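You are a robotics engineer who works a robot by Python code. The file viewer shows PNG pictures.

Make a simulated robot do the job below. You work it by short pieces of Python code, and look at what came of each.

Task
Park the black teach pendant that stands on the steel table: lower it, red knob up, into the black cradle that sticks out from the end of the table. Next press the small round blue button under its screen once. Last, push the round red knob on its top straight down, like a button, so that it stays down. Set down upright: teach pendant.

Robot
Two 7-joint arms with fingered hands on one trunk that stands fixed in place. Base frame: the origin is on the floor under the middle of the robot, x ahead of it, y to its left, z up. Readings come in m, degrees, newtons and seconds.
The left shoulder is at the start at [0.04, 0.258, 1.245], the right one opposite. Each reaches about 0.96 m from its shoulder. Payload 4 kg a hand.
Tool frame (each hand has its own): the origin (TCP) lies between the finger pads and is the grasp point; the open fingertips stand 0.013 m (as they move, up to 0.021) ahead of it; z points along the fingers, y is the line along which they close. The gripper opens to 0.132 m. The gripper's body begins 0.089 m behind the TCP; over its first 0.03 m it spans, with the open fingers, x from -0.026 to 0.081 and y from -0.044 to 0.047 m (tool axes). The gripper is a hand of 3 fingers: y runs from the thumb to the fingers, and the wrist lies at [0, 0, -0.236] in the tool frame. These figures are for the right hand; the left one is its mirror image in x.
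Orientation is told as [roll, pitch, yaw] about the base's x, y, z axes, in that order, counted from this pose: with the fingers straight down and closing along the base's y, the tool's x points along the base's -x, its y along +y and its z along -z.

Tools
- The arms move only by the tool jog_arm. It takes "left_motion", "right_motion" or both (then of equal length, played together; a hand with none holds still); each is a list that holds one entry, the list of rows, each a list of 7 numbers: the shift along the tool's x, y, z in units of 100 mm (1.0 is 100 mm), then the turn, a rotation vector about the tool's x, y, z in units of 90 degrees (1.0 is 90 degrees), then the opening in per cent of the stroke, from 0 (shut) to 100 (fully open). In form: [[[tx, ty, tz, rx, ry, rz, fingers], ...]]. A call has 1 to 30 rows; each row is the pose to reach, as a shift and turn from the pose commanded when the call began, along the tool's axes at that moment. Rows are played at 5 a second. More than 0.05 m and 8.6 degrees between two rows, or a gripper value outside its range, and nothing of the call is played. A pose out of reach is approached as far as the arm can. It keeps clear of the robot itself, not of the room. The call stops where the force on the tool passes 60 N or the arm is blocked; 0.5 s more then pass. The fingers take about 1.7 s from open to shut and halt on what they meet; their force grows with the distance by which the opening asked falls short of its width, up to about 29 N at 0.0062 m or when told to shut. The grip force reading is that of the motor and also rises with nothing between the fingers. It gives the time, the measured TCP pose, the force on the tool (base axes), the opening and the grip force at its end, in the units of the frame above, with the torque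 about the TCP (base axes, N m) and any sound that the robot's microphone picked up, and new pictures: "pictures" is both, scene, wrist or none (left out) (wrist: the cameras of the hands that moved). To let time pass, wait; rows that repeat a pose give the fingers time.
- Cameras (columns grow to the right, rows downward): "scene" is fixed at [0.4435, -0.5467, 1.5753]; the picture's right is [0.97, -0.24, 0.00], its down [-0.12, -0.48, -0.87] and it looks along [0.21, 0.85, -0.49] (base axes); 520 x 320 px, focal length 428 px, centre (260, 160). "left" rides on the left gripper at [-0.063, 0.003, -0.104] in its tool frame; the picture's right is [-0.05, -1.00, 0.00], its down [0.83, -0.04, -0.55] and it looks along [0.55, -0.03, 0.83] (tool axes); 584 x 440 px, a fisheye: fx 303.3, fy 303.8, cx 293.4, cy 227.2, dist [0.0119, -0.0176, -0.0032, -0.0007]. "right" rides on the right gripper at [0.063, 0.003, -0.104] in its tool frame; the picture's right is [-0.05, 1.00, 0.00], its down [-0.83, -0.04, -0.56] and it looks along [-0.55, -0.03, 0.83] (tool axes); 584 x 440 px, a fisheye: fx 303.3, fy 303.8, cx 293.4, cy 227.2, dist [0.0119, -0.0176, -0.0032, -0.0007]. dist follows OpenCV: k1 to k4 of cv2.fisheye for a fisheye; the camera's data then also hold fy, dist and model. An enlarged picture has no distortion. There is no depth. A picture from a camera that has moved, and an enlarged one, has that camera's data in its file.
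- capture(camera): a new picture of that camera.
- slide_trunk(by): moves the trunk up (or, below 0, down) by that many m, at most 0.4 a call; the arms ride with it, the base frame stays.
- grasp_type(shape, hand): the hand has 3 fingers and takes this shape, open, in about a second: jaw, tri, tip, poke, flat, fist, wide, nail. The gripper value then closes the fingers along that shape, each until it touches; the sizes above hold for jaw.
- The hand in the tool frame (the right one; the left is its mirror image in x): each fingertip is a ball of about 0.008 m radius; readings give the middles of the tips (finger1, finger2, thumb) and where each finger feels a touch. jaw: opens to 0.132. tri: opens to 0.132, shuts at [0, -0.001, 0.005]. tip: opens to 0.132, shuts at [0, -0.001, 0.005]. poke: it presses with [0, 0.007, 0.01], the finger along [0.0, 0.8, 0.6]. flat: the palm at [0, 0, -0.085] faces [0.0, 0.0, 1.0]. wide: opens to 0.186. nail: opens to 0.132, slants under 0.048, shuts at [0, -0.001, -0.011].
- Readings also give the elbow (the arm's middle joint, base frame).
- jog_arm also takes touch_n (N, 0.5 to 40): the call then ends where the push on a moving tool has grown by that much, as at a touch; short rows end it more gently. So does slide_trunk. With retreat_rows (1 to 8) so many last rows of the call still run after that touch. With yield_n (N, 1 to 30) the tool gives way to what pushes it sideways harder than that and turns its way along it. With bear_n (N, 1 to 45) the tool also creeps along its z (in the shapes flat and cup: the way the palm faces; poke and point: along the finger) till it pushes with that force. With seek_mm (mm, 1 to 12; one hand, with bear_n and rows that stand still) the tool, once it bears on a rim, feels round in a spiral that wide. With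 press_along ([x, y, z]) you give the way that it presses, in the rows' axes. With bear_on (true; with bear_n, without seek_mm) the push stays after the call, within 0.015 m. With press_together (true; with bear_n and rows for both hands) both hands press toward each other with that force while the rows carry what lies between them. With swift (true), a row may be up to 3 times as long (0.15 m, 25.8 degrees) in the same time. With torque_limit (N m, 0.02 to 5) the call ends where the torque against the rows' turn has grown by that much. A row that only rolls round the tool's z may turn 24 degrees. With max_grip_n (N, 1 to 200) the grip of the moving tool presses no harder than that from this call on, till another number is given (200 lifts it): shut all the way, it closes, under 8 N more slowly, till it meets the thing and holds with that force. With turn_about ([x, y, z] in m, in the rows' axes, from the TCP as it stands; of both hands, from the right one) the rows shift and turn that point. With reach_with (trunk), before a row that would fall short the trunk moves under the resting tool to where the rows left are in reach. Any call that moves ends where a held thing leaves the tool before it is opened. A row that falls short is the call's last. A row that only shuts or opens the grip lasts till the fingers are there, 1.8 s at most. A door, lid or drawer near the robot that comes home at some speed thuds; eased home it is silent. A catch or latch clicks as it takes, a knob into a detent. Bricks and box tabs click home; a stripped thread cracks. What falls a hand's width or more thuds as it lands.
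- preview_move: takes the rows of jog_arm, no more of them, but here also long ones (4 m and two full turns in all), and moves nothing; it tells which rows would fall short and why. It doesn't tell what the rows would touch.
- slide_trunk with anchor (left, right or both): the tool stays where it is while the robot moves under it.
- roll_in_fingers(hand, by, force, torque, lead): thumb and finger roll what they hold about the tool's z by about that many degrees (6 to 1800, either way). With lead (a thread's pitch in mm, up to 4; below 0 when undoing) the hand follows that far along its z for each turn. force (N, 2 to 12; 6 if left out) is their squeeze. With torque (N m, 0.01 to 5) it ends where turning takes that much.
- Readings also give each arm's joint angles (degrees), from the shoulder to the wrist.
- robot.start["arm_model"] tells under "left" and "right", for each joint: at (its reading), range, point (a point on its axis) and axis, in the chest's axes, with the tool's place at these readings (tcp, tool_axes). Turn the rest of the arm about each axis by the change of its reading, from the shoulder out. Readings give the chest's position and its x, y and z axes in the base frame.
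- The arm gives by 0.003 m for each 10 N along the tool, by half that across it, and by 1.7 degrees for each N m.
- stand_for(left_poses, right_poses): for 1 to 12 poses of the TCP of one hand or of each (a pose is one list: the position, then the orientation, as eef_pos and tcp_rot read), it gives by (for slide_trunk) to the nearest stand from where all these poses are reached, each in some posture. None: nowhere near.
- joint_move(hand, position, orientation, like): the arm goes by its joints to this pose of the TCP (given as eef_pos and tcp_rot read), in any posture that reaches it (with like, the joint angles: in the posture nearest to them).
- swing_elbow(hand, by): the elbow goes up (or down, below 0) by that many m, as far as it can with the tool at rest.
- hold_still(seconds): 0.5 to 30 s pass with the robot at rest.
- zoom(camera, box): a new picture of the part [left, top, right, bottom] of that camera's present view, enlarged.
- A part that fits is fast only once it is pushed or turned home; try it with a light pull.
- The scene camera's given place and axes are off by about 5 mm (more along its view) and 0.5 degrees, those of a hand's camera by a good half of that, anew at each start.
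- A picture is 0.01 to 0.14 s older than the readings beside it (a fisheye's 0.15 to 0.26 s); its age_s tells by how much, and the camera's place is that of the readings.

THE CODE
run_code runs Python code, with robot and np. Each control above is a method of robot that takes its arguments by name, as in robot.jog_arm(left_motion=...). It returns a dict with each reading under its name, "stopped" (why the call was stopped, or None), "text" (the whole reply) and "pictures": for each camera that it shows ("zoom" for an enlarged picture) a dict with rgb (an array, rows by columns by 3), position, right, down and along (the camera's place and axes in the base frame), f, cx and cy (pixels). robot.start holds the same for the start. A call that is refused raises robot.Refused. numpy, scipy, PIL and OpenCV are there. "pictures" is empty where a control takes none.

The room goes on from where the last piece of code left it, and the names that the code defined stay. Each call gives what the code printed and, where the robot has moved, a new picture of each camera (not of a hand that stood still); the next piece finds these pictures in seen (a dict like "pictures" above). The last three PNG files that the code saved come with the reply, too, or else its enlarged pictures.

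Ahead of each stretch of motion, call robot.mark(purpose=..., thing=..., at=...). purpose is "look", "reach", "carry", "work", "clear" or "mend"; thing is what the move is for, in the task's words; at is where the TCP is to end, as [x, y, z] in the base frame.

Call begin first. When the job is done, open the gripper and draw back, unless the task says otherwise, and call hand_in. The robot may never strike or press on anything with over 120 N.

Request:
begin()

```text
The code runs in /workdir/runs/start0.
clock: 0.0
left_eef_pos: [0.4241, 0.3732, 1.279]
left_tcp_rot: [-0.1, 0.1, 0.0]
left_ft_force: [-1.3, 0.5, -0.7]
left_ft_torque: [0.01, 0.0, 0.0]
left_opening: 0.1322
left_gripper_force: 0.1
left_shape: jaw
left_fingertips: [[-0.0117, 0.0741, 0.0051], [0.0122, 0.0735, 0.0055], [0.0, -0.0752, 0.0032]]
left_joint angles: [1.5, 126.3, 19.6, 98.3, -51.9, 96.8, -71.7]
left_elbow: [0.082, 0.5251, 1.4477]
right_eef_pos: [0.4892, -0.0327, 1.3152]
right_tcp_rot: [0.0, 0.1, 0.1]
right_ft_force: [0.0, -0.5, 0.8]
right_ft_torque: [-0.03, 0.02, 0.02]
right_opening: 0.1321
right_gripper_force: 0.0
right_shape: jaw
right_fingertips: [[0.0118, 0.075, 0.0053], [-0.0118, 0.0744, 0.0048], [0.0004, -0.0752, 0.0045]]
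right_joint angles: [124.6, 19.4, -86.4, 71.1, -66.9, 110.8, 146.9]
right_elbow: [0.3268, -0.342, 1.4109]
trunk travel left (down, up): [-0.275, 0.187]
chest position: [0.0056, 0.0029, 1.2469]
chest axes: [[0.9956, -0.0001, -0.0938], [0.0, 1.0, -0.0013], [0.0938, 0.0013, 0.9956]]
at 0 s; pictures: scene, right, left
```

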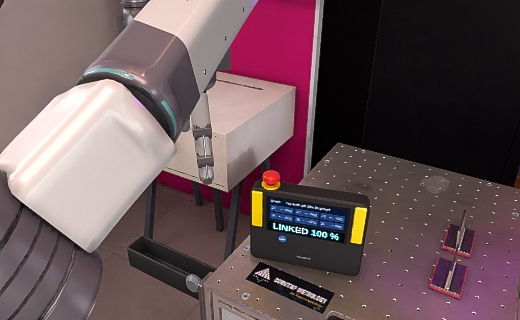

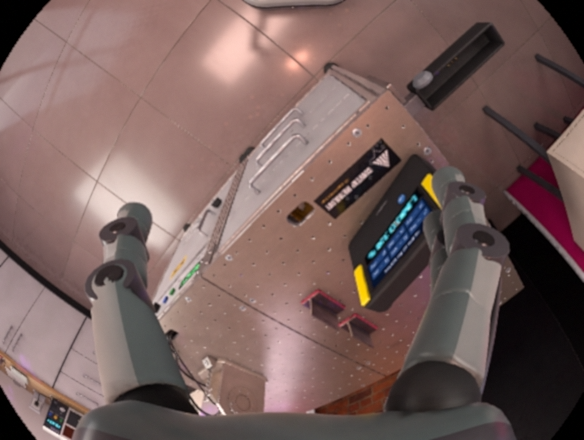

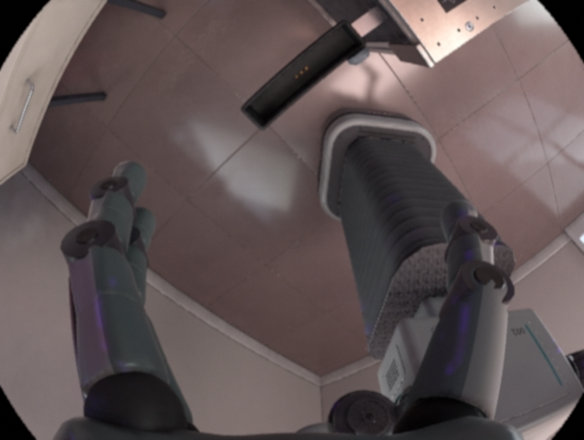

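```python
import numpy as np, json
from PIL import Image
S=robot.start
print(S.keys())
for k,v in S['pictures'].items():
    print(k,{a:(b if a!='rgb' else b.shape) for a,b in v.items()})
print(json.dumps(S['arm_model'],default=str))
z1=robot.zoom(camera='scene',box=[230,155,390,285])
z2=robot.zoom(camera='scene',box=[115,215,255,320])
z3=robot.zoom(camera='right',box=[330,130,480,320])
for z in (z1,z2,z3): print({a:(b if a!='rgb' else b.shape) for a,b in z['pictures']['zoom'].items()})
```

```text
dict_keys(['stopped', 'text', 'clock', 'left_eef_pos', 'left_tcp_rot', 'left_ft_force', 'left_ft_torque', 'left_opening', 'left_gripper_force', 'left_shape', 'left_fingertips', 'left_joint angles', 'left_elbow', 'right_eef_pos', 'right_tcp_rot', 'right_ft_force', 'right_ft_torque', 'right_opening', 'right_gripper_force', 'right_shape', 'right_fingertips', 'right_joint angles', 'right_elbow', 'trunk travel left (down, up)', 'chest position', 'chest axes', 'pictures', 'arm_model'])
scene {'position': array([ 0.4435, -0.5467,  1.5753]), 'right': array([ 0.9701, -0.2426,  0.    ]), 'down': array([-0.1188, -0.4753, -0.8718]), 'along': array([ 0.2115,  0.8458, -0.4899]), 'f': 427.7, 'cx': 260.0, 'cy': 160.0, 'age_s': 0.103, 'rgb': (320, 520, 3)}
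right {'position': array([ 0.428 , -0.0276,  1.4197]), 'right': array([ 0.0516,  0.9987, -0.0012]), 'down': array([ 0.8321, -0.0424,  0.5529]), 'along': array([ 0.5522, -0.0295, -0.8332]), 'f': 303.3, 'cx': 293.4, 'cy': 227.2, 'fy': 303.8, 'dist': array([ 0.0119, -0.0176, -0.0032, -0.0007]), 'model': 'fisheye', 'age_s': 0.185, 'rgb': (440, 584, 3)}
left {'position': array([0.4877, 0.3769, 1.3832]), 'right': array([ 0.0518, -0.9986,  0.002 ]), 'down': array([-0.8304, -0.042 ,  0.5556]), 'along': array([-0.5548, -0.0305, -0.8315]), 'f': 303.3, 'cx': 293.4, 'cy': 227.2, 'fy': 303.8, 'dist': array([ 0.0119, -0.0176, -0.0032, -0.0007]), 'model': 'fisheye', 'age_s': 0.201, 'rgb': (440, 584, 3)}
{"left": {"at": [1.49, 126.25, 19.56, 98.29, -51.85, 96.85, -71.68], "range": [[-66.0, 170.0], [-23.0, 147.0], [-147.0, 147.0], [2.0, 144.0], [-164.0, 164.0], [-115.0, 115.0], [-172.0, 172.0]], "point": [[0.0359, 0.183, 0.0009], [0.0359, 0.2565, 0.001], [0.0341, 0.3386, 0.0613], [0.0594, 0.5239, 0.2114], [0.1736, 0.5109, 0.2561], [0.3879, 0.37, 0.3069], [0.3932, 0.3701, 0.2522]], "axis": [[0.0001, -1.0, -0.0013], [0.9996, 0.0001, 0.0292], [0.0174, -0.8056, -0.5921], [0.3568, 0.5582, -0.749], [-0.9268, 0.3123, -0.2087], [0.3127, 0.9493, 0.0318], [-0.0961, -0.0017, 0.9954]], "slides": [false, false, false, false, false, false, false], "tcp": [0.4106, 0.3704, 0.0717], "tool_axes": [[-0.9954, 0.0, -0.0961], [-0.0002, 1.0, 0.0017], [0.0961, 0.0017, -0.9954]]}, "right": {"at": [124.63, 19.37, -86.39, 71.11, -66.86, 110.76, 146.92], "range": [[-66.0, 170.0], [-23.0, 147.0], [-147.0, 147.0], [2.0, 144.0], [-164.0, 164.0], [-115.0, 115.0], [-172.0, 172.0]], "point": [[0.0359, -0.1863, 0.0004], [0.0359, -0.2599, 0.0003], [0.1149, -0.2937, 0.0551], [0.3065, -0.343, 0.1907], [0.3836, -0.2692, 0.2523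], [0.4492, -0.0354, 0.3492], [0.4545, -0.0353, 0.2944]], "axis": [[0.0001, -1.0, -0.0013], [0.5709, 0.0012, -0.821], [0.7746, -0.3322, 0.5381], [-0.5869, -0.0605, 0.8074], [0.4737, 0.783, 0.403], [-0.8344, 0.5454, -0.0789], [0.0954, 0.002, -0.9954]], "slides": [false, false, false, false, false, false, false], "tcp": [0.4718, -0.035, 0.1139], "tool_axes": [[-0.9954, -0.0004, -0.0954], [-0.0006, 1.0, 0.0019], [0.0954, 0.002, -0.9954]]}}
{'position': array([ 0.4435, -0.5467,  1.5753]), 'right': array([ 0.9701, -0.2426,  0.    ]), 'down': array([-0.1188, -0.4753, -0.8718]), 'along': array([ 0.2115,  0.8458, -0.4899]), 'f': 1052.8, 'cx': 136.9, 'cy': 12.3, 'age_s': 0.103, 'rgb': (320, 520, 3)}
{'position': array([ 0.4435, -0.5467,  1.5753]), 'right': array([ 0.9701, -0.2426,  0.    ]), 'down': array([-0.1188, -0.4753, -0.8718]), 'along': array([ 0.2115,  0.8458, -0.4899]), 'f': 1303.5, 'cx': 488.6, 'cy': -167.6, 'age_s': 0.103, 'rgb': (320, 520, 3)}
{'position': array([ 0.428 , -0.0276,  1.4197]), 'right': array([ 0.0516,  0.9987, -0.0012]), 'down': array([ 0.8321, -0.0424,  0.5529]), 'along': array([ 0.5522, -0.0295, -0.8332]), 'f': 781.8, 'cx': -43.1, 'cy': 299.2, 'age_s': 0.185, 'rgb': (584, 584, 3)}
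at 0 s; pictures: 002_zoom.png, 003_zoom.png, 004_zoom.png
```

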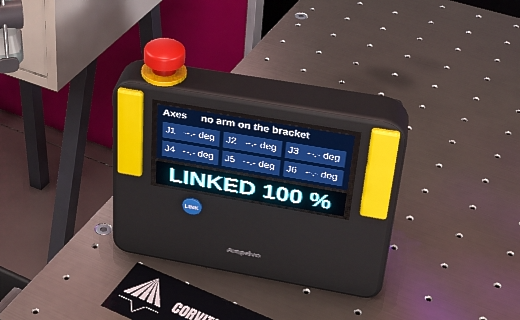

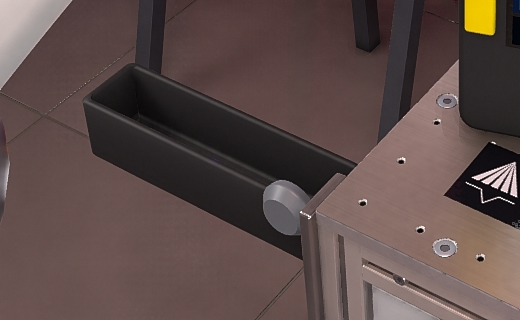

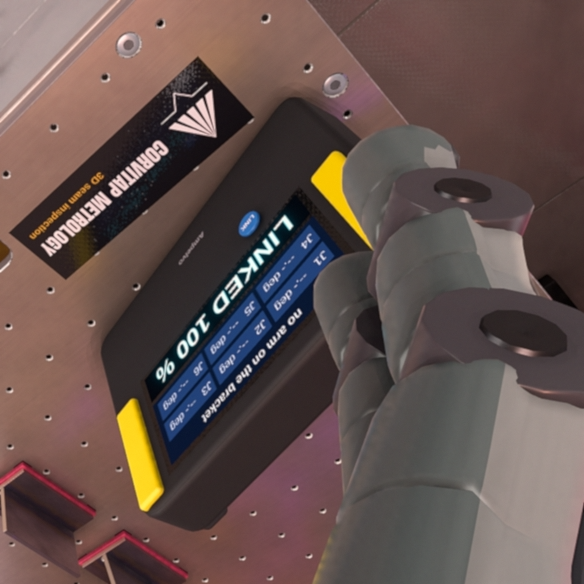

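```python
import cv2
Z={}
def zoom(name,cam,box):
    r=robot.zoom(camera=cam,box=box); Z[name]=r['pictures']['zoom']; 
    print(name,{a:(np.round(b,4).tolist() if a!='rgb' else b.shape) for a,b in Z[name].items() if a!='model'})
    return Z[name]
Z['s_p']=z1['pictures']['zoom'];Z['s_c']=z2['pictures']['zoom'];Z['r_p']=z3['pictures']['zoom']
def ray(c,u,v):
    if c.get('model')=='fisheye':
        K=np.array([[c['f'],0,c['cx']],[0,c['fy'],c['cy']],[0,0,1]])
        xd=(u-c['cx'])/c['f']; yd=(v-c['cy'])/c['fy']; td=np.hypot(xd,yd); k=c['dist']; t=td
        for i in range(30):
            t-= (t*(1+k[0]*t**2+k[1]*t**4+k[2]*t**6+k[3]*t**8)-td)/(1+3*k[0]*t**2+5*k[1]*t**4+7*k[2]*t**6+9*k[3]*t**8)
        s=np.sin(t)/max(td,1e-9)
        d=np.array(c['right'])*xd*s+np.array(c['down'])*yd*s+np.array(c['along'])*np.cos(t)
    else:
        d=np.array(c['right'])*(u-c['cx'])/c['f']+np.array(c['down'])*(v-c['cy'])/c['f']+np.array(c['along'])
    return np.array(c['position'],float),d/np.linalg.norm(d)
def proj(c,p):
    q=np.array(p)-np.array(c['position']); x,y,z=q@c['right'],q@c['down'],q@c['along']
    if c.get('model')=='fisheye':
        r=np.hypot(x,y); t=np.arctan2(r,z); k=c['dist']; td=t*(1+k[0]*t**2+k[1]*t**4+k[2]*t**6+k[3]*t**8)
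        return np.array([c['cx']+c['f']*td*x/r,c['cy']+c['fy']*td*y/r])
    return np.array([c['cx']+c['f']*x/z,c['cy']+c['f']*y/z])
def tri(*obs):
    A=np.zeros((3,3));b=np.zeros(3);rs=[]
    for c,u,v in obs:
        o,d=ray(c,u,v);M=np.eye(3)-np.outer(d,d);A+=M;b+=M@o;rs.append((o,M))
    p=np.linalg.solve(A,b)
    return np.round(p,4),[round(float(np.linalg.norm(M@(p-o))),4) for o,M in rs]
def onz(c,u,v,z):
    o,d=ray(c,u,v); return np.round(o+d*(z-o[2])/d[2],4)
zoom('l_c','left',[230,0,400,140])
zoom('r_c','right',[385,10,515,130])
zoom('l_t','left',[340,0,500,90]);
```

```text
l_c {'position': [0.4877, 0.3769, 1.3832], 'right': [0.0518, -0.9986, 0.002], 'down': [-0.8304, -0.042, 0.5556], 'along': [-0.5548, -0.0305, -0.8315], 'f': 803.4, 'cx': 212.3, 'cy': 805.8, 'age_s': 0.201, 'rgb': (584, 584, 3)}
r_c {'position': [0.428, -0.0276, 1.4197], 'right': [0.0516, 0.9987, -0.0012], 'down': [0.8321, -0.0424, 0.5529], 'along': [0.5522, -0.0295, -0.8332], 'f': 662.8, 'cx': -214.0, 'cy': 795.4, 'age_s': 0.185, 'rgb': (584, 584, 3)}
l_t {'position': [0.4877, 0.3769, 1.3832], 'right': [0.0518, -0.9986, 0.002], 'down': [-0.8304, -0.042, 0.5556], 'along': [-0.5548, -0.0305, -0.8315], 'f': 622.8, 'cx': -103.7, 'cy': 821.3, 'age_s': 0.201, 'rgb': (584, 584, 3)}
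at 0 s; pictures: 005_zoom.png, 006_zoom.png, 007_zoom.png
```

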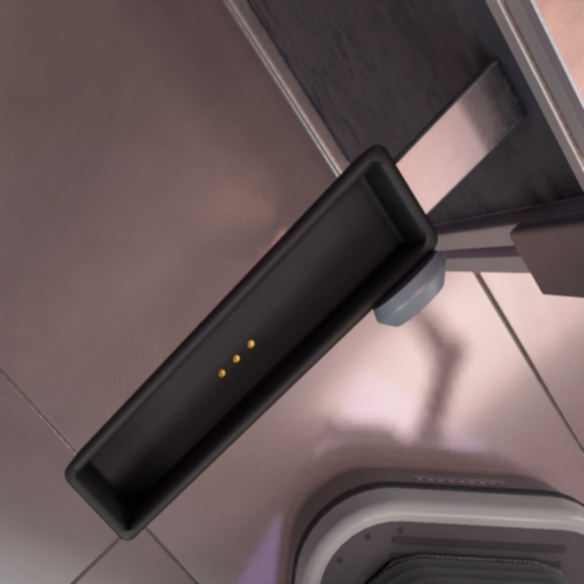

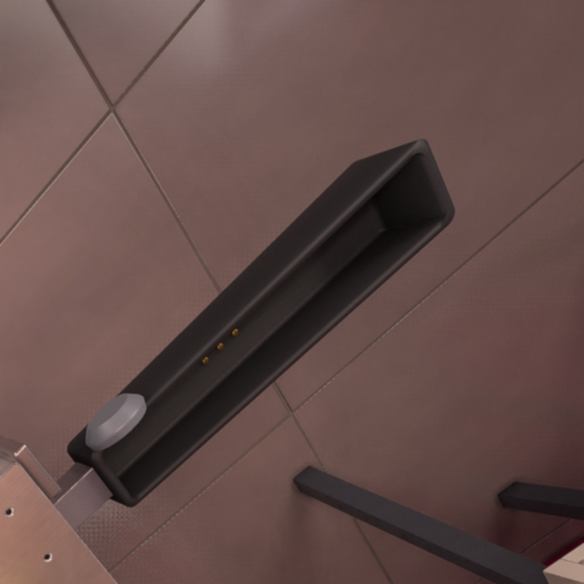

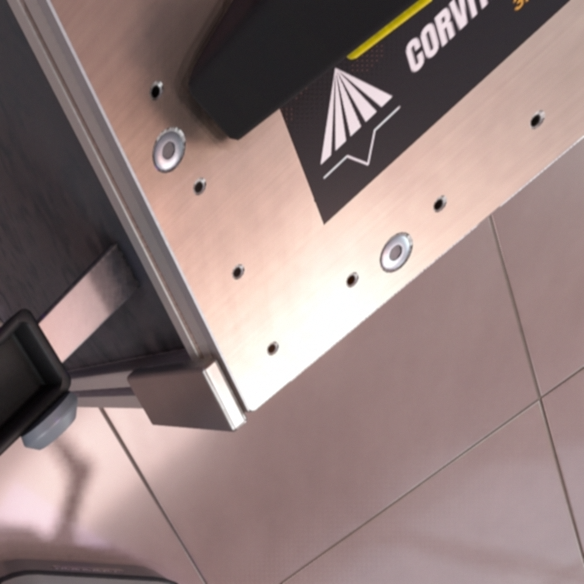

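```python
print('pins', tri((Z['l_c'],236,358),(Z['r_c'],220,346)), tri((Z['l_c'],222,373),(Z['r_c'],235,332)), tri((Z['l_c'],251,343),(Z['r_c'],205.5,360)))
print('screw A (front)', tri((Z['s_c'],445,247),(Z['r_p'],128,44),(Z['l_t'],396,252)))
print('screw B', tri((Z['s_c'],447,101),(Z['r_p'],335,85),(Z['l_t'],169,150)))
print('blue', tri((Z['s_p'],191.5,207),(Z['r_p'],249,223)))
def show(name,out,scale=2,gamma=0.6,crop=None):
    a=Z[name]['rgb'] if isinstance(name,str) else name['rgb']
    if crop: a=a[crop[1]:crop[3],crop[0]:crop[2]]
    a=(255*(a/255.)**gamma).astype(np.uint8)
    Image.fromarray(cv2.resize(a,None,fx=scale,fy=scale,interpolation=cv2.INTER_CUBIC)).save(out)
show('s_c','a.png',2);show('l_c','b.png',2);show('r_c','c.png',2)
```

```text
pins (array([0.4377, 0.3549, 0.713 ]), [0.0031, 0.0031]) (array([0.4278, 0.3645, 0.7137]), [0.0034, 0.0034]) (array([0.4476, 0.3448, 0.7137]), [0.003, 0.003])
screw A (front) (array([0.5765, 0.0815, 0.8883]), [0.0066, 0.0052, 0.0028])
screw B (array([0.6114, 0.2279, 0.8872]), [0.0078, 0.0067, 0.0033])
blue (array([0.6695, 0.1453, 0.9738]), [0.0044, 0.0044])
at 0 s; pictures: a.png, b.png, c.png
```

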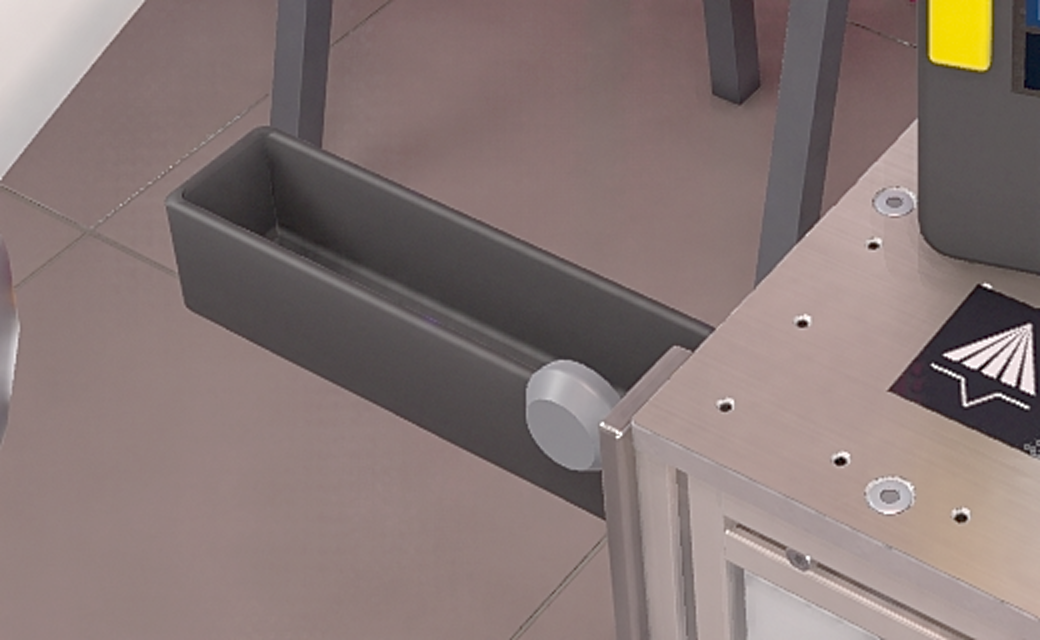

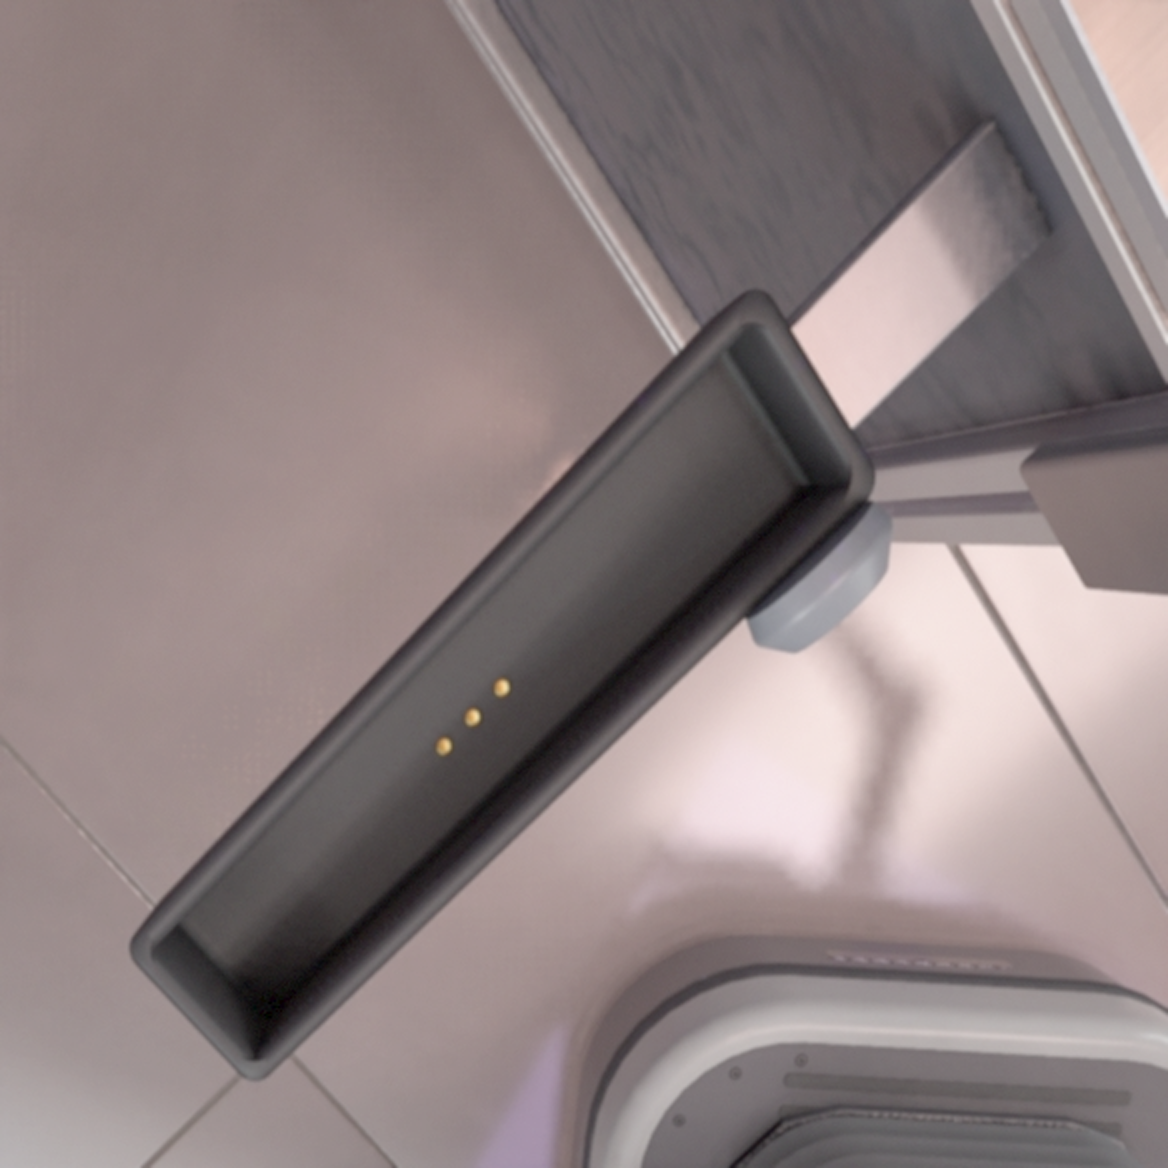

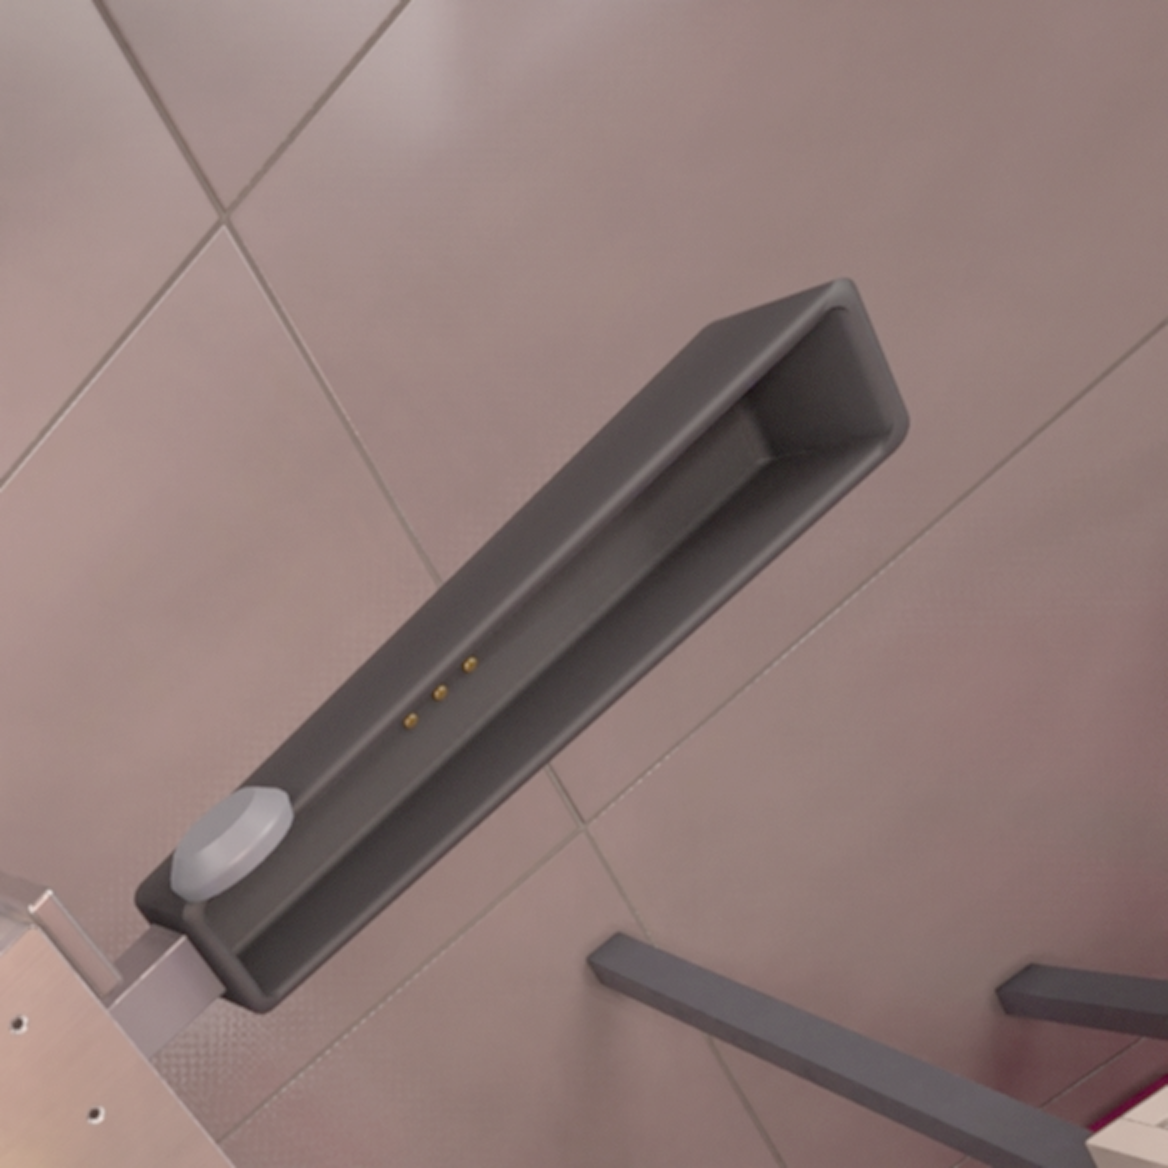

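```python
zoom('s_p1','scene',[240,165,327,218]);zoom('s_p2','scene',[240,215,327,268]);zoom('s_p3','scene',[300,180,387,233]);zoom('s_p4','scene',[300,228,387,281])
zoom('r_p1','right',[365,140,465,240]);zoom('r_p2','right',[335,220,435,320])
def mosaic(names,out,cols=2,gamma=0.7,scale=1.0):
    ims=[(255*(Z[n]['rgb']/255.)**gamma).astype(np.uint8) for n in names]
    rows=[np.hstack(ims[i:i+cols]) for i in range(0,len(ims),cols)]
    a=np.vstack(rows)
    if scale!=1: a=cv2.resize(a,None,fx=scale,fy=scale,interpolation=cv2.INTER_CUBIC)
    Image.fromarray(a).save(out)
mosaic(['s_p1','s_p3','s_p2','s_p4'],'a.png')
mosaic(['r_p1','r_p2'],'b.png')
```

```text
s_p1 {'position': [0.4435, -0.5467, 1.5753], 'right': [0.9701, -0.2426, 0.0], 'down': [-0.1188, -0.4753, -0.8718], 'along': [0.2115, 0.8458, -0.4899], 'f': 2556.4, 'cx': 119.5, 'cy': -28.3, 'age_s': 0.103, 'rgb': (320, 520, 3)}
s_p2 {'position': [0.4435, -0.5467, 1.5753], 'right': [0.9701, -0.2426, 0.0], 'down': [-0.1188, -0.4753, -0.8718], 'along': [0.2115, 0.8458, -0.4899], 'f': 2556.4, 'cx': 119.5, 'cy': -327.1, 'age_s': 0.103, 'rgb': (320, 520, 3)}
s_p3 {'position': [0.4435, -0.5467, 1.5753], 'right': [0.9701, -0.2426, 0.0], 'down': [-0.1188, -0.4753, -0.8718], 'along': [0.2115, 0.8458, -0.4899], 'f': 2556.4, 'cx': -239.1, 'cy': -117.9, 'age_s': 0.103, 'rgb': (320, 520, 3)}
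s_p4 {'position': [0.4435, -0.5467, 1.5753], 'right': [0.9701, -0.2426, 0.0], 'down': [-0.1188, -0.4753, -0.8718], 'along': [0.2115, 0.8458, -0.4899], 'f': 2556.4, 'cx': -239.1, 'cy': -404.8, 'age_s': 0.103, 'rgb': (320, 520, 3)}
r_p1 {'position': [0.428, -0.0276, 1.4197], 'right': [0.0516, 0.9987, -0.0012], 'down': [0.8321, -0.0424, 0.5529], 'along': [0.5522, -0.0295, -0.8332], 'f': 1410.1, 'cx': -339.2, 'cy': 492.4, 'age_s': 0.185, 'rgb': (584, 584, 3)}
r_p2 {'position': [0.428, -0.0276, 1.4197], 'right': [0.0516, 0.9987, -0.0012], 'down': [0.8321, -0.0424, 0.5529], 'along': [0.5522, -0.0295, -0.8332], 'f': 1525.3, 'cx': -210.7, 'cy': 51.3, 'age_s': 0.185, 'rgb': (584, 584, 3)}
at 0 s; pictures: a.png, b.png
```

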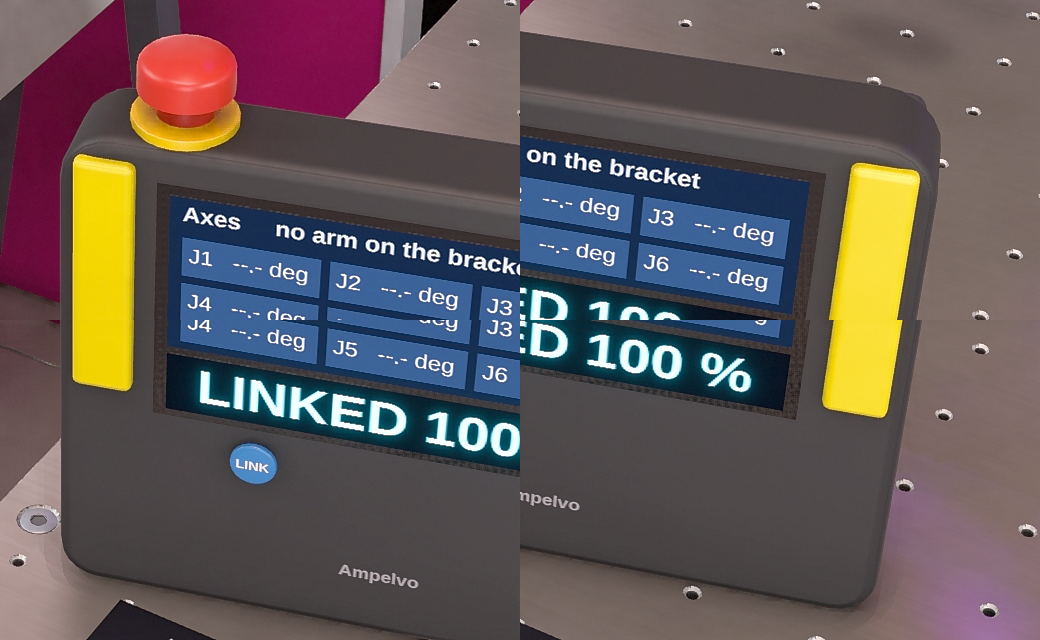

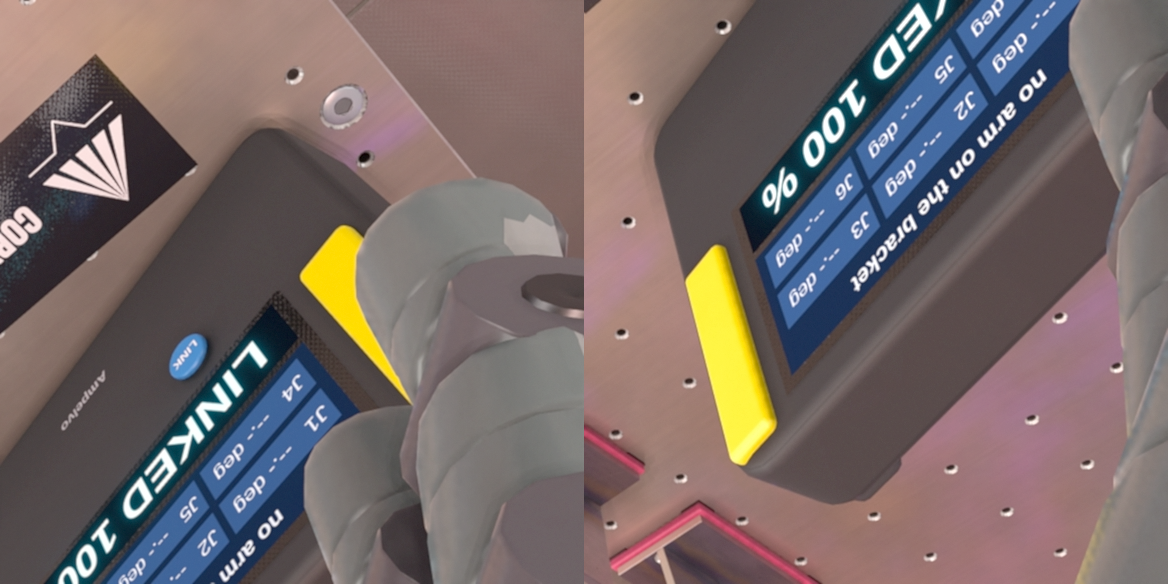

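```python
zoom('s_t','scene',[190,225,345,320]); zoom('r_t','right',[290,70,450,230]); zoom('s_t2','scene',[330,140,520,320])
def projN(c,P):
    q=P-np.array(c['position']); x,y,z=q@c['right'],q@c['down'],q@c['along']
    if c.get('model')=='fisheye':
        r=np.hypot(x,y); t=np.arctan2(r,z); k=c['dist']; td=t*(1+k[0]*t**2+k[1]*t**4+k[2]*t**6+k[3]*t**8)
        return np.stack([c['cx']+c['f']*td*x/r,c['cy']+c['fy']*td*y/r],-1)
    return np.stack([c['cx']+c['f']*x/z,c['cy']+c['f']*y/z],-1)
def ortho(c,z,x0,x1,y0,y1,res=0.001):
    xs=np.arange(x1,x0,-res); ys=np.arange(y1,y0,-res)
    X,Y=np.meshgrid(xs,ys,indexing='ij'); P=np.stack([X,Y,np.full_like(X,z)],-1)
    uv=projN(c,P).astype(np.float32)-0.5
    return cv2.remap(c['rgb'],uv[...,0],uv[...,1],cv2.INTER_LINEAR)
Image.fromarray(np.hstack([ortho(Z[n],0.888,0.48,0.85,-0.1,0.3) for n in ('s_t','r_t','l_t')])).save('a.png')
show('s_t','b.png',2,1);show('r_t','c.png',2,1)
```

```text
s_t {'position': [0.4435, -0.5467, 1.5753], 'right': [0.9701, -0.2426, 0.0], 'down': [-0.1188, -0.4753, -0.8718], 'along': [0.2115, 0.8458, -0.4899], 'f': 1434.9, 'cx': 234.8, 'cy': -216.8, 'age_s': 0.103, 'rgb': (320, 520, 3)}
r_t {'position': [0.428, -0.0276, 1.4197], 'right': [0.0516, 0.9987, -0.0012], 'down': [0.8321, -0.0424, 0.5529], 'along': [0.5522, -0.0295, -0.8332], 'f': 905.3, 'cx': 11.1, 'cy': 574.1, 'age_s': 0.185, 'rgb': (584, 584, 3)}
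s_t2 {'position': [0.4435, -0.5467, 1.5753], 'right': [0.9701, -0.2426, 0.0], 'down': [-0.1188, -0.4753, -0.8718], 'along': [0.2115, 0.8458, -0.4899], 'f': 760.4, 'cx': 57.8, 'cy': 35.6, 'age_s': 0.103, 'rgb': (320, 520, 3)}
at 0 s; pictures: a.png, b.png, c.png
```

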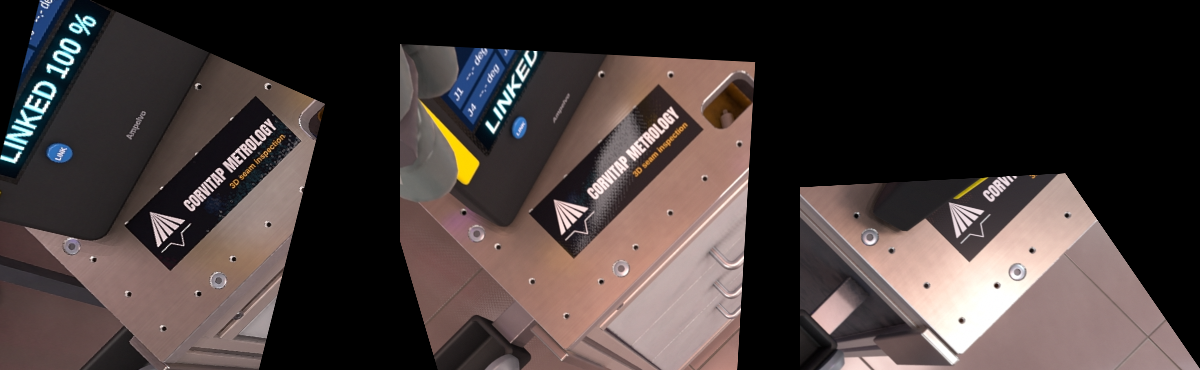

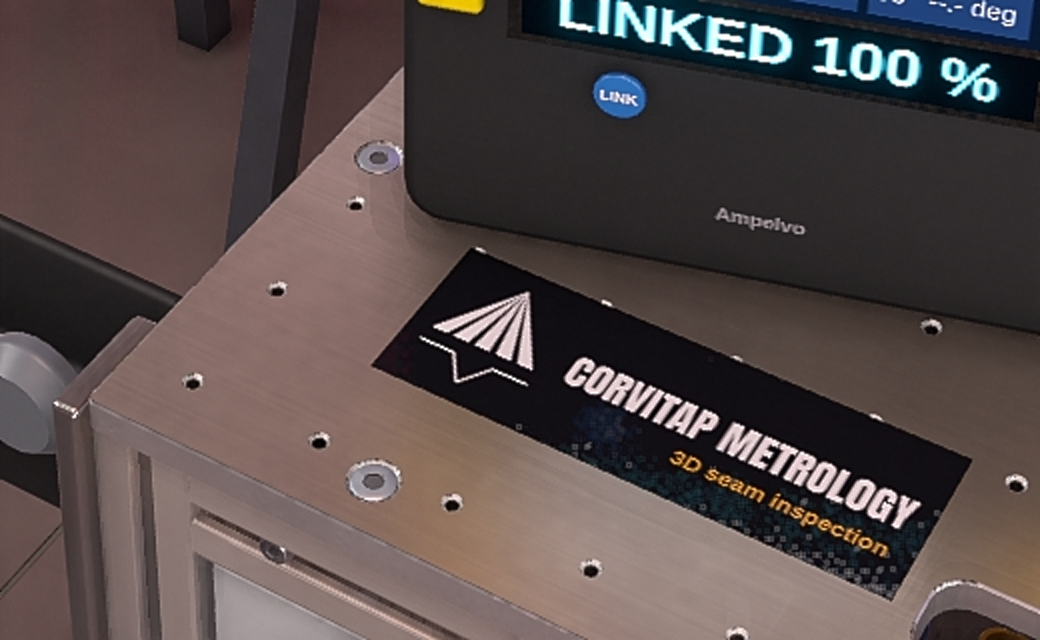

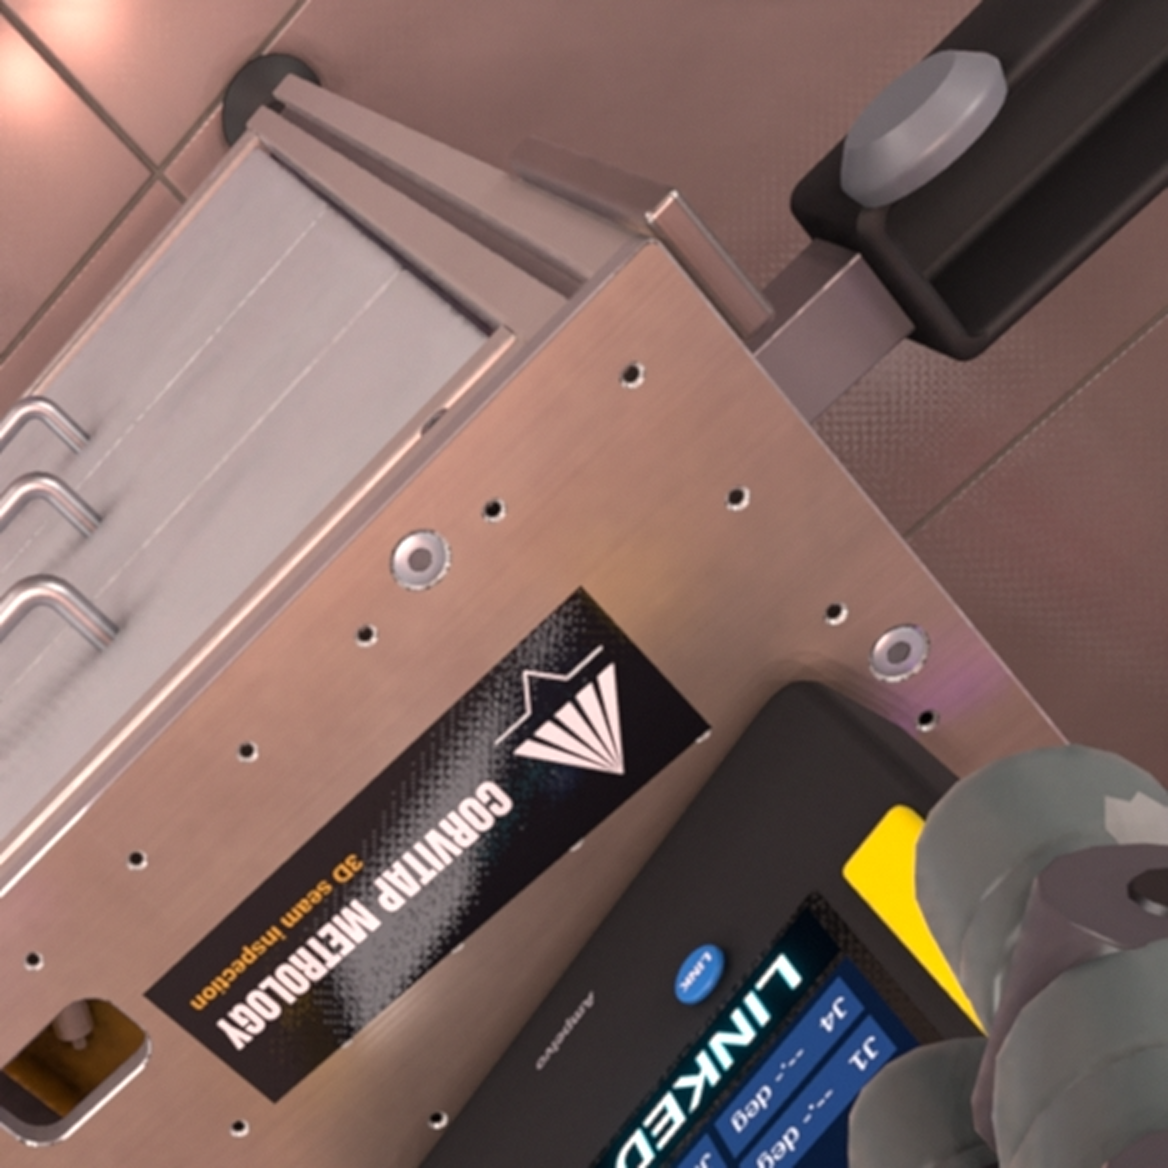

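```python
P0=S['pictures']
for uv in [(112,108),(291.5,413.5)]:
    p=onz(Z['r_c'],*uv,0); print(p,proj(P0['left'],p),proj(P0['scene'],p),proj(Z['s_c'],p),proj(Z['l_c'],p))
p=onz(Z['r_t'],79,87,0);print(p,proj(P0['left'],p),proj(Z['l_t'],p))
p=onz(Z['l_t'],541,399,0);print(p,proj(P0['right'],p))
p=onz(Z['s_c'],45,115,0);print(p,proj(P0['right'],p),proj(P0['left'],p))
zoom('l_f','left',[150,30,330,210]);zoom('r_f','right',[190,0,400,120])
```

```text
[0.1401 0.4826 0.    ] [265.9975911  121.97212125] [112.5589589  409.37657349] [ 39.24438374 592.42423086] [136.54827721 515.38487688]
[ 0.5661  0.9043 -0.    ] [175.24189944  34.41725502] [210.76973337 301.33026243] [338.56106489 263.13181453] [-174.73429986  175.36726661]
[0.564 0.058 0.   ] [367.02684265  38.35966751] [ 74.43587009 365.16373755]
[ 0.5587 -0.8109 -0.    ] [137.60333206  97.5339113 ]
[0.1085 1.3683 0.    ] [542.66281784  26.27500035] [101.67690694 133.25810882]
l_f {'position': [0.4877, 0.3769, 1.3832], 'right': [0.0518, -0.9986, 0.002], 'down': [-0.8304, -0.042, 0.5556], 'along': [-0.5548, -0.0305, -0.8315], 'f': 747.4, 'cx': 466.9, 'cy': 626.2, 'age_s': 0.201, 'rgb': (584, 584, 3)}
r_f {'position': [0.428, -0.0276, 1.4197], 'right': [0.0516, 0.9987, -0.0012], 'down': [0.8321, -0.0424, 0.5529], 'along': [0.5522, -0.0295, -0.8332], 'f': 642.0, 'cx': 286.9, 'cy': 725.8, 'age_s': 0.185, 'rgb': (584, 584, 3)}
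at 0 s; pictures: 017_zoom.png, 018_zoom.png
```

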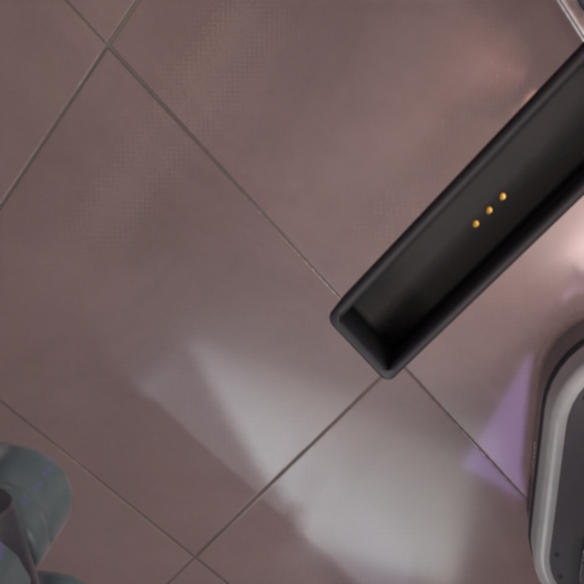

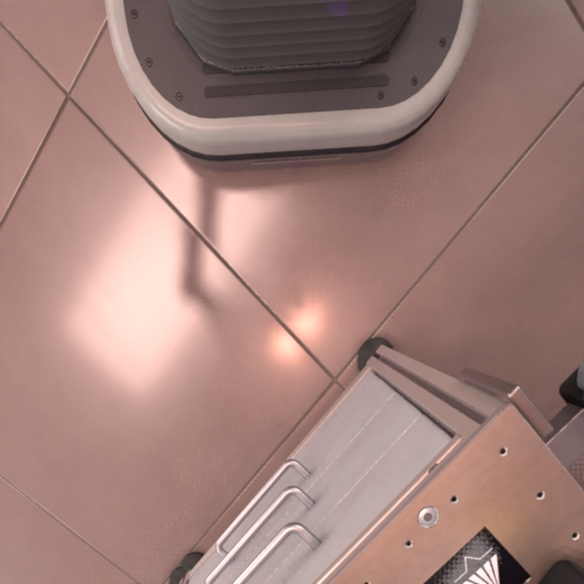

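```python
from scipy.optimize import least_squares
from scipy.spatial.transform import Rotation as Rot
def camof(n): return {'s':'scene','r':'right','l':'left'}[n[0]]
def corr(c,d):
    # d: 6 values in the camera's own axes (shift, turn)
    A=np.array([c['right'],c['down'],c['along']]).T
    U,_,Vt=np.linalg.svd(A);A=U@Vt
    B=A@Rot.from_rotvec(d[3:]).as_matrix()
    o=dict(c);o['position']=np.array(c['position'])+A@d[:3];o['right'],o['down'],o['along']=B.T
    return o
H=lambda u,v:(u/2,v/2)
holes={(0,0):[('s_t',*H(193,381)),('r_t',*H(632,374)),('l_t',273,348)],
(1,0):[('s_t',*H(319,441)),('r_t',*H(493,509)),('l_t',352,279)],
(2,0):[('s_t',*H(452,503)),('r_t',*H(366,634)),('l_t',440,203)],
(3,0):[('s_t',*H(591,568)),('r_t',*H(247,751)),('l_t',537,119)],
(4,0):[('s_t',*H(737,636)),('r_t',*H(137,859))],
(5,0):[('r_t',*H(33,960))],
(0,1):[('s_t',*H(277,290)),('r_t',*H(737,497)),('l_t',238,271)],
(0,2):[('s_t',*H(356,204)),('r_t',*H(836,611)),('l_t',200,186)],
(0,3):[('r_t',*H(927,719)),('l_t',156,90)],
(5,2):[('s_t',*H(1016,483)),('r_t',*H(239,1128))],
(4,3):[('s_t',*H(931,327)),('r_t',*H(438,1119))]}
tabpts={'A':[('s_t',*H(374,480)),('r_t',*H(420,559)),('l_t',396,252)],'B':[('s_t',*H(378,157)),('r_t',*H(900,652)),('l_t',169,150)],
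'c1':[('s_t',*H(372,365)),('r_t',*H(581,586)),('l_t',325,223)],'c2':[('s_t',*H(472,248)),('r_t',*H(711,727))],'c3':[('s_t',*H(972,460)),('r_t',*H(276,1103))],'c4':[('s_t',*H(892,600)),('r_t',*H(144,995))]}
floor={(0,0):[('r_c',112,108)],(1,0):[('r_c',291.5,413.5),('l_f',108,45)],(0,1):[('r_t',79,87),('r_f',336,379)],(0,-1):[('l_f',198,556)],(-1,1):[('r_f',68,95)],(-1,2):[('l_t',541,399)],(1,-1):[('s_c',45,115)]}
free={'pin0':[('l_c',*H(443,746)),('r_c',*H(470,664))],'pin1':[('l_c',*H(472,717)),('r_c',*H(440,692))],'pin2':[('l_c',*H(502,687)),('r_c',*H(411,720))],
'blue':[('s_p2',253,143.5),('r_p1',188,357)],'bzLL':[('s_p2',153,92),('r_p1',279,290)],'bzLR':[('s_p4',277,99),('r_p2',153,208)],'bzUR':[('s_p3',306,173),('r_p2',203,394)],'scUR':[('s_p3',289,182),('r_p2',206,376)]}
for k in free: print(k,tri(*[(Z[n],u,v) for n,u,v in free[k]]))
fk=list(free);tk=list(tabpts)
def unpack(x):
    return {'scene':x[0:6],'right':x[6:12],'left':x[12:18]},x[18:23],x[23:27],x[27:27+3*len(fk)].reshape(-1,3),x[27+3*len(fk):].reshape(-1,3)
def res(x,verbose=False):
    D,T,F,FP,TP=unpack(x);r=[]
    C={n:corr(Z[n],D[camof(n)]) for n in Z}
    def add(p,obs,s,tag):
        for n,u,v in obs:
            e=proj(C[n],p)-[u,v]; r.extend(e/s)
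            if verbose and np.abs(e).max()>1.2: print(tag,n,e.round(1))
    a=np.array([np.cos(T[3]),np.sin(T[3]),0]);b=np.array([-a[1],a[0],0])
    for (i,j),o in holes.items(): add(T[:3]+T[4]*(i*a+j*b),o,1.0,(i,j))
    a=np.array([np.cos(F[2]),np.sin(F[2]),0]);b=np.array([a[1],-a[0],0])
    for (i,j),o in floor.items(): add(np.array([F[0],F[1],0])+F[3]*(i*a+j*b),o,1.0,('f',i,j))
    for k,p in zip(fk,FP): add(p,free[k],1.0,k)
    for k,p in zip(tk,TP): add(p,tabpts[k],1.0,k); r.append((p[2]-T[2])/0.001)
    r.extend(D['scene']/np.array([.004,.004,.007,.007,.007,.007]))
    for h in('right','left'): r.extend(D[h]/np.array([.0022,.0022,.003,.004,.004,.004]))
    return np.array(r)
x0=np.concatenate([np.zeros(18),[0.53,0.135,0.888,-np.pi/4,0.05],[0.14,0.4826,np.pi/4,0.6]]+[tri(*[(Z[n],u,v) for n,u,v in free[k]])[0] for k in fk]+[tri(*[(Z[n],u,v) for n,u,v in tabpts[k]])[0] for k in tk])
sol=least_squares(res,x0,x_scale=0.01,loss='soft_l1');res(sol.x,True)
D,T,F,FP,TP=unpack(sol.x);print(sol.cost)
for k in D: print(k,(D[k][:3]*1000).round(1),np.degrees(D[k][3:]).round(2))
print('table',T.round(4),np.degrees(T[3]),'floor',F.round(4),np.degrees(F[2]))
for k,p in zip(fk,FP): print(k,p.round(4))
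for k,p in zip(tk,TP): print(k,p.round(4))
```

```text
pin0 (array([0.4278, 0.3649, 0.7131]), [0.0034, 0.0034])
pin1 (array([0.4375, 0.3549, 0.7131]), [0.0033, 0.0033])
pin2 (array([0.4475, 0.3447, 0.7138]), [0.0031, 0.0031])
blue (array([0.6697, 0.1452, 0.9749]), [0.0043, 0.0043])
bzLL (array([0.638 , 0.1661, 0.9885]), [0.0046, 0.0046])
bzLR (array([0.7908, 0.0864, 0.9819]), [0.0028, 0.0028])
bzUR (array([0.7895, 0.0835, 1.0759]), [0.0025, 0.0025])
scUR (array([0.7844, 0.0846, 1.0727]), [0.0028, 0.0028])
('f', 0, -1) l_f [-2.4  0.8]
bzLR r_p2 [0.3 2.3]
16.003332012831596
scene [ 1.2 -3.8 -5.7] [-0.34  0.57 -0.22]
right [-0.2 -1.5 -3.4] [ 0.05  0.28 -0.01]
left [-0.  -4.9  1. ] [-0.14 -0.41 -0.25]
table [ 0.5329  0.1406  0.8769 -0.786   0.05  ] -45.03280785215482 floor [0.1337 0.4898 0.7843 0.6018] 44.93425989580394
pin0 [0.4261 0.3712 0.709 ]
pin1 [0.4359 0.3612 0.709 ]
pin2 [0.446  0.351  0.7097]
blue [0.6835 0.1588 0.9537]
bzLL [0.6507 0.1815 0.9669]
bzLR [0.8088 0.0961 0.9636]
bzUR [0.8068 0.0927 1.0619]
scUR [0.8016 0.0939 1.0584]
A [0.5816 0.0847 0.8769]
B [0.617  0.2332 0.877 ]
c1 [0.5919 0.1331 0.8773]
c2 [0.6384 0.1795 0.8768]
c3 [0.7705 0.0471 0.8767]
c4 [0.7245 0.0009 0.8768]
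at 0 s; pictures: none, as the robot has not moved
```

```python
CZ=lambda n: corr(Z[n],D[camof(n)])
def T3(*obs): return tri(*[(CZ(n),u,v) for n,u,v in obs])
print('far-front rim corner',T3(('l_c',*H(256,1072)),('r_c',*H(842,286)),('s_c',*H(172,200))))
print('far-back rim corner',T3(('l_c',*H(139,946)),('r_c',*H(902,426)),('s_c',*H(266,131))))
print('near-back rim corner',T3(('l_c',*H(754,300)),('r_c',*H(264,1003))))
print('near-front rim corner',T3(('l_c',*H(864,482)),('r_c',*H(190,912))))
print('grey knob face',T3(('l_c',*H(843,608)),('r_c',*H(213,826)),('s_c',*H(562,432))))
def plane_view(c,o,a,b,ra,rb,res=0.0005):
    A,B=np.meshgrid(np.arange(ra[0],ra[1],res),np.arange(rb[1],rb[0],-res))
    P=np.array(o)+A[...,None]*np.array(a)+B[...,None]*np.array(b)
    uv=projN(c,P).astype(np.float32)-0.5
    im=cv2.remap(c['rgb'],uv[...,0],uv[...,1],cv2.INTER_CUBIC)
    return (255*(im/255.)**0.6).astype(np.uint8)
def grid(im,ra,rb,res=0.0005,step=0.02):
    im=im.copy()
    for t in np.arange(np.ceil(ra[0]/step)*step,ra[1],step):
        u=int(round((t-ra[0])/res)); cv2.line(im,(u,0),(u,8),(0,255,0),1); cv2.putText(im,'%d'%round(t*1000),(u-10,20),0,0.3,(0,255,0),1)
    for t in np.arange(np.ceil(rb[0]/step)*step,rb[1],step):
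        v=int(round((rb[1]-t)/res)); cv2.line(im,(0,v),(8,v),(0,255,0),1); cv2.putText(im,'%d'%round(t*1000),(10,v+3),0,0.3,(0,255,0),1)
    return im
ca=np.array([1,-1,0])/2**.5; cb=np.array([1,1,0])/2**.5
ra=(-0.2,0.2);rb=(-0.07,0.07)
Image.fromarray(np.vstack([grid(plane_view(CZ(n),[0.436,0.361,0.768],ca,cb,ra,rb),ra,rb) for n in ('l_c','r_c','s_c')])).save('a.png')
th=np.radians(-28.4);pa=np.array([np.cos(th),np.sin(th),0]);pb=np.array([-pa[1],pa[0],0])
po=np.array([0.7297,0.1388,0.877]);ra=(-0.17,0.17);rb=(-0.02,0.26)
Image.fromarray(np.hstack([grid(plane_view(CZ(n),po,pa,[0,0,1],ra,rb),ra,rb) for n in ('s_p','r_p')])).save('b.png')
```

```text
far-front rim corner (array([0.3201, 0.4355, 0.7679]), [0.0001, 0.0005, 0.0004])
far-back rim corner (array([0.3617, 0.4775, 0.7662]), [0.0005, 0.0021, 0.0016])
near-back rim corner (array([0.5524, 0.2864, 0.7655]), [0.0009, 0.0009])
near-front rim corner (array([0.5115, 0.2447, 0.7657]), [0.0004, 0.0004])
grey knob face (array([0.4782, 0.2457, 0.771 ]), [0.0005, 0.0004, 0.0003])
at 0 s; pictures: a.png, b.png
```

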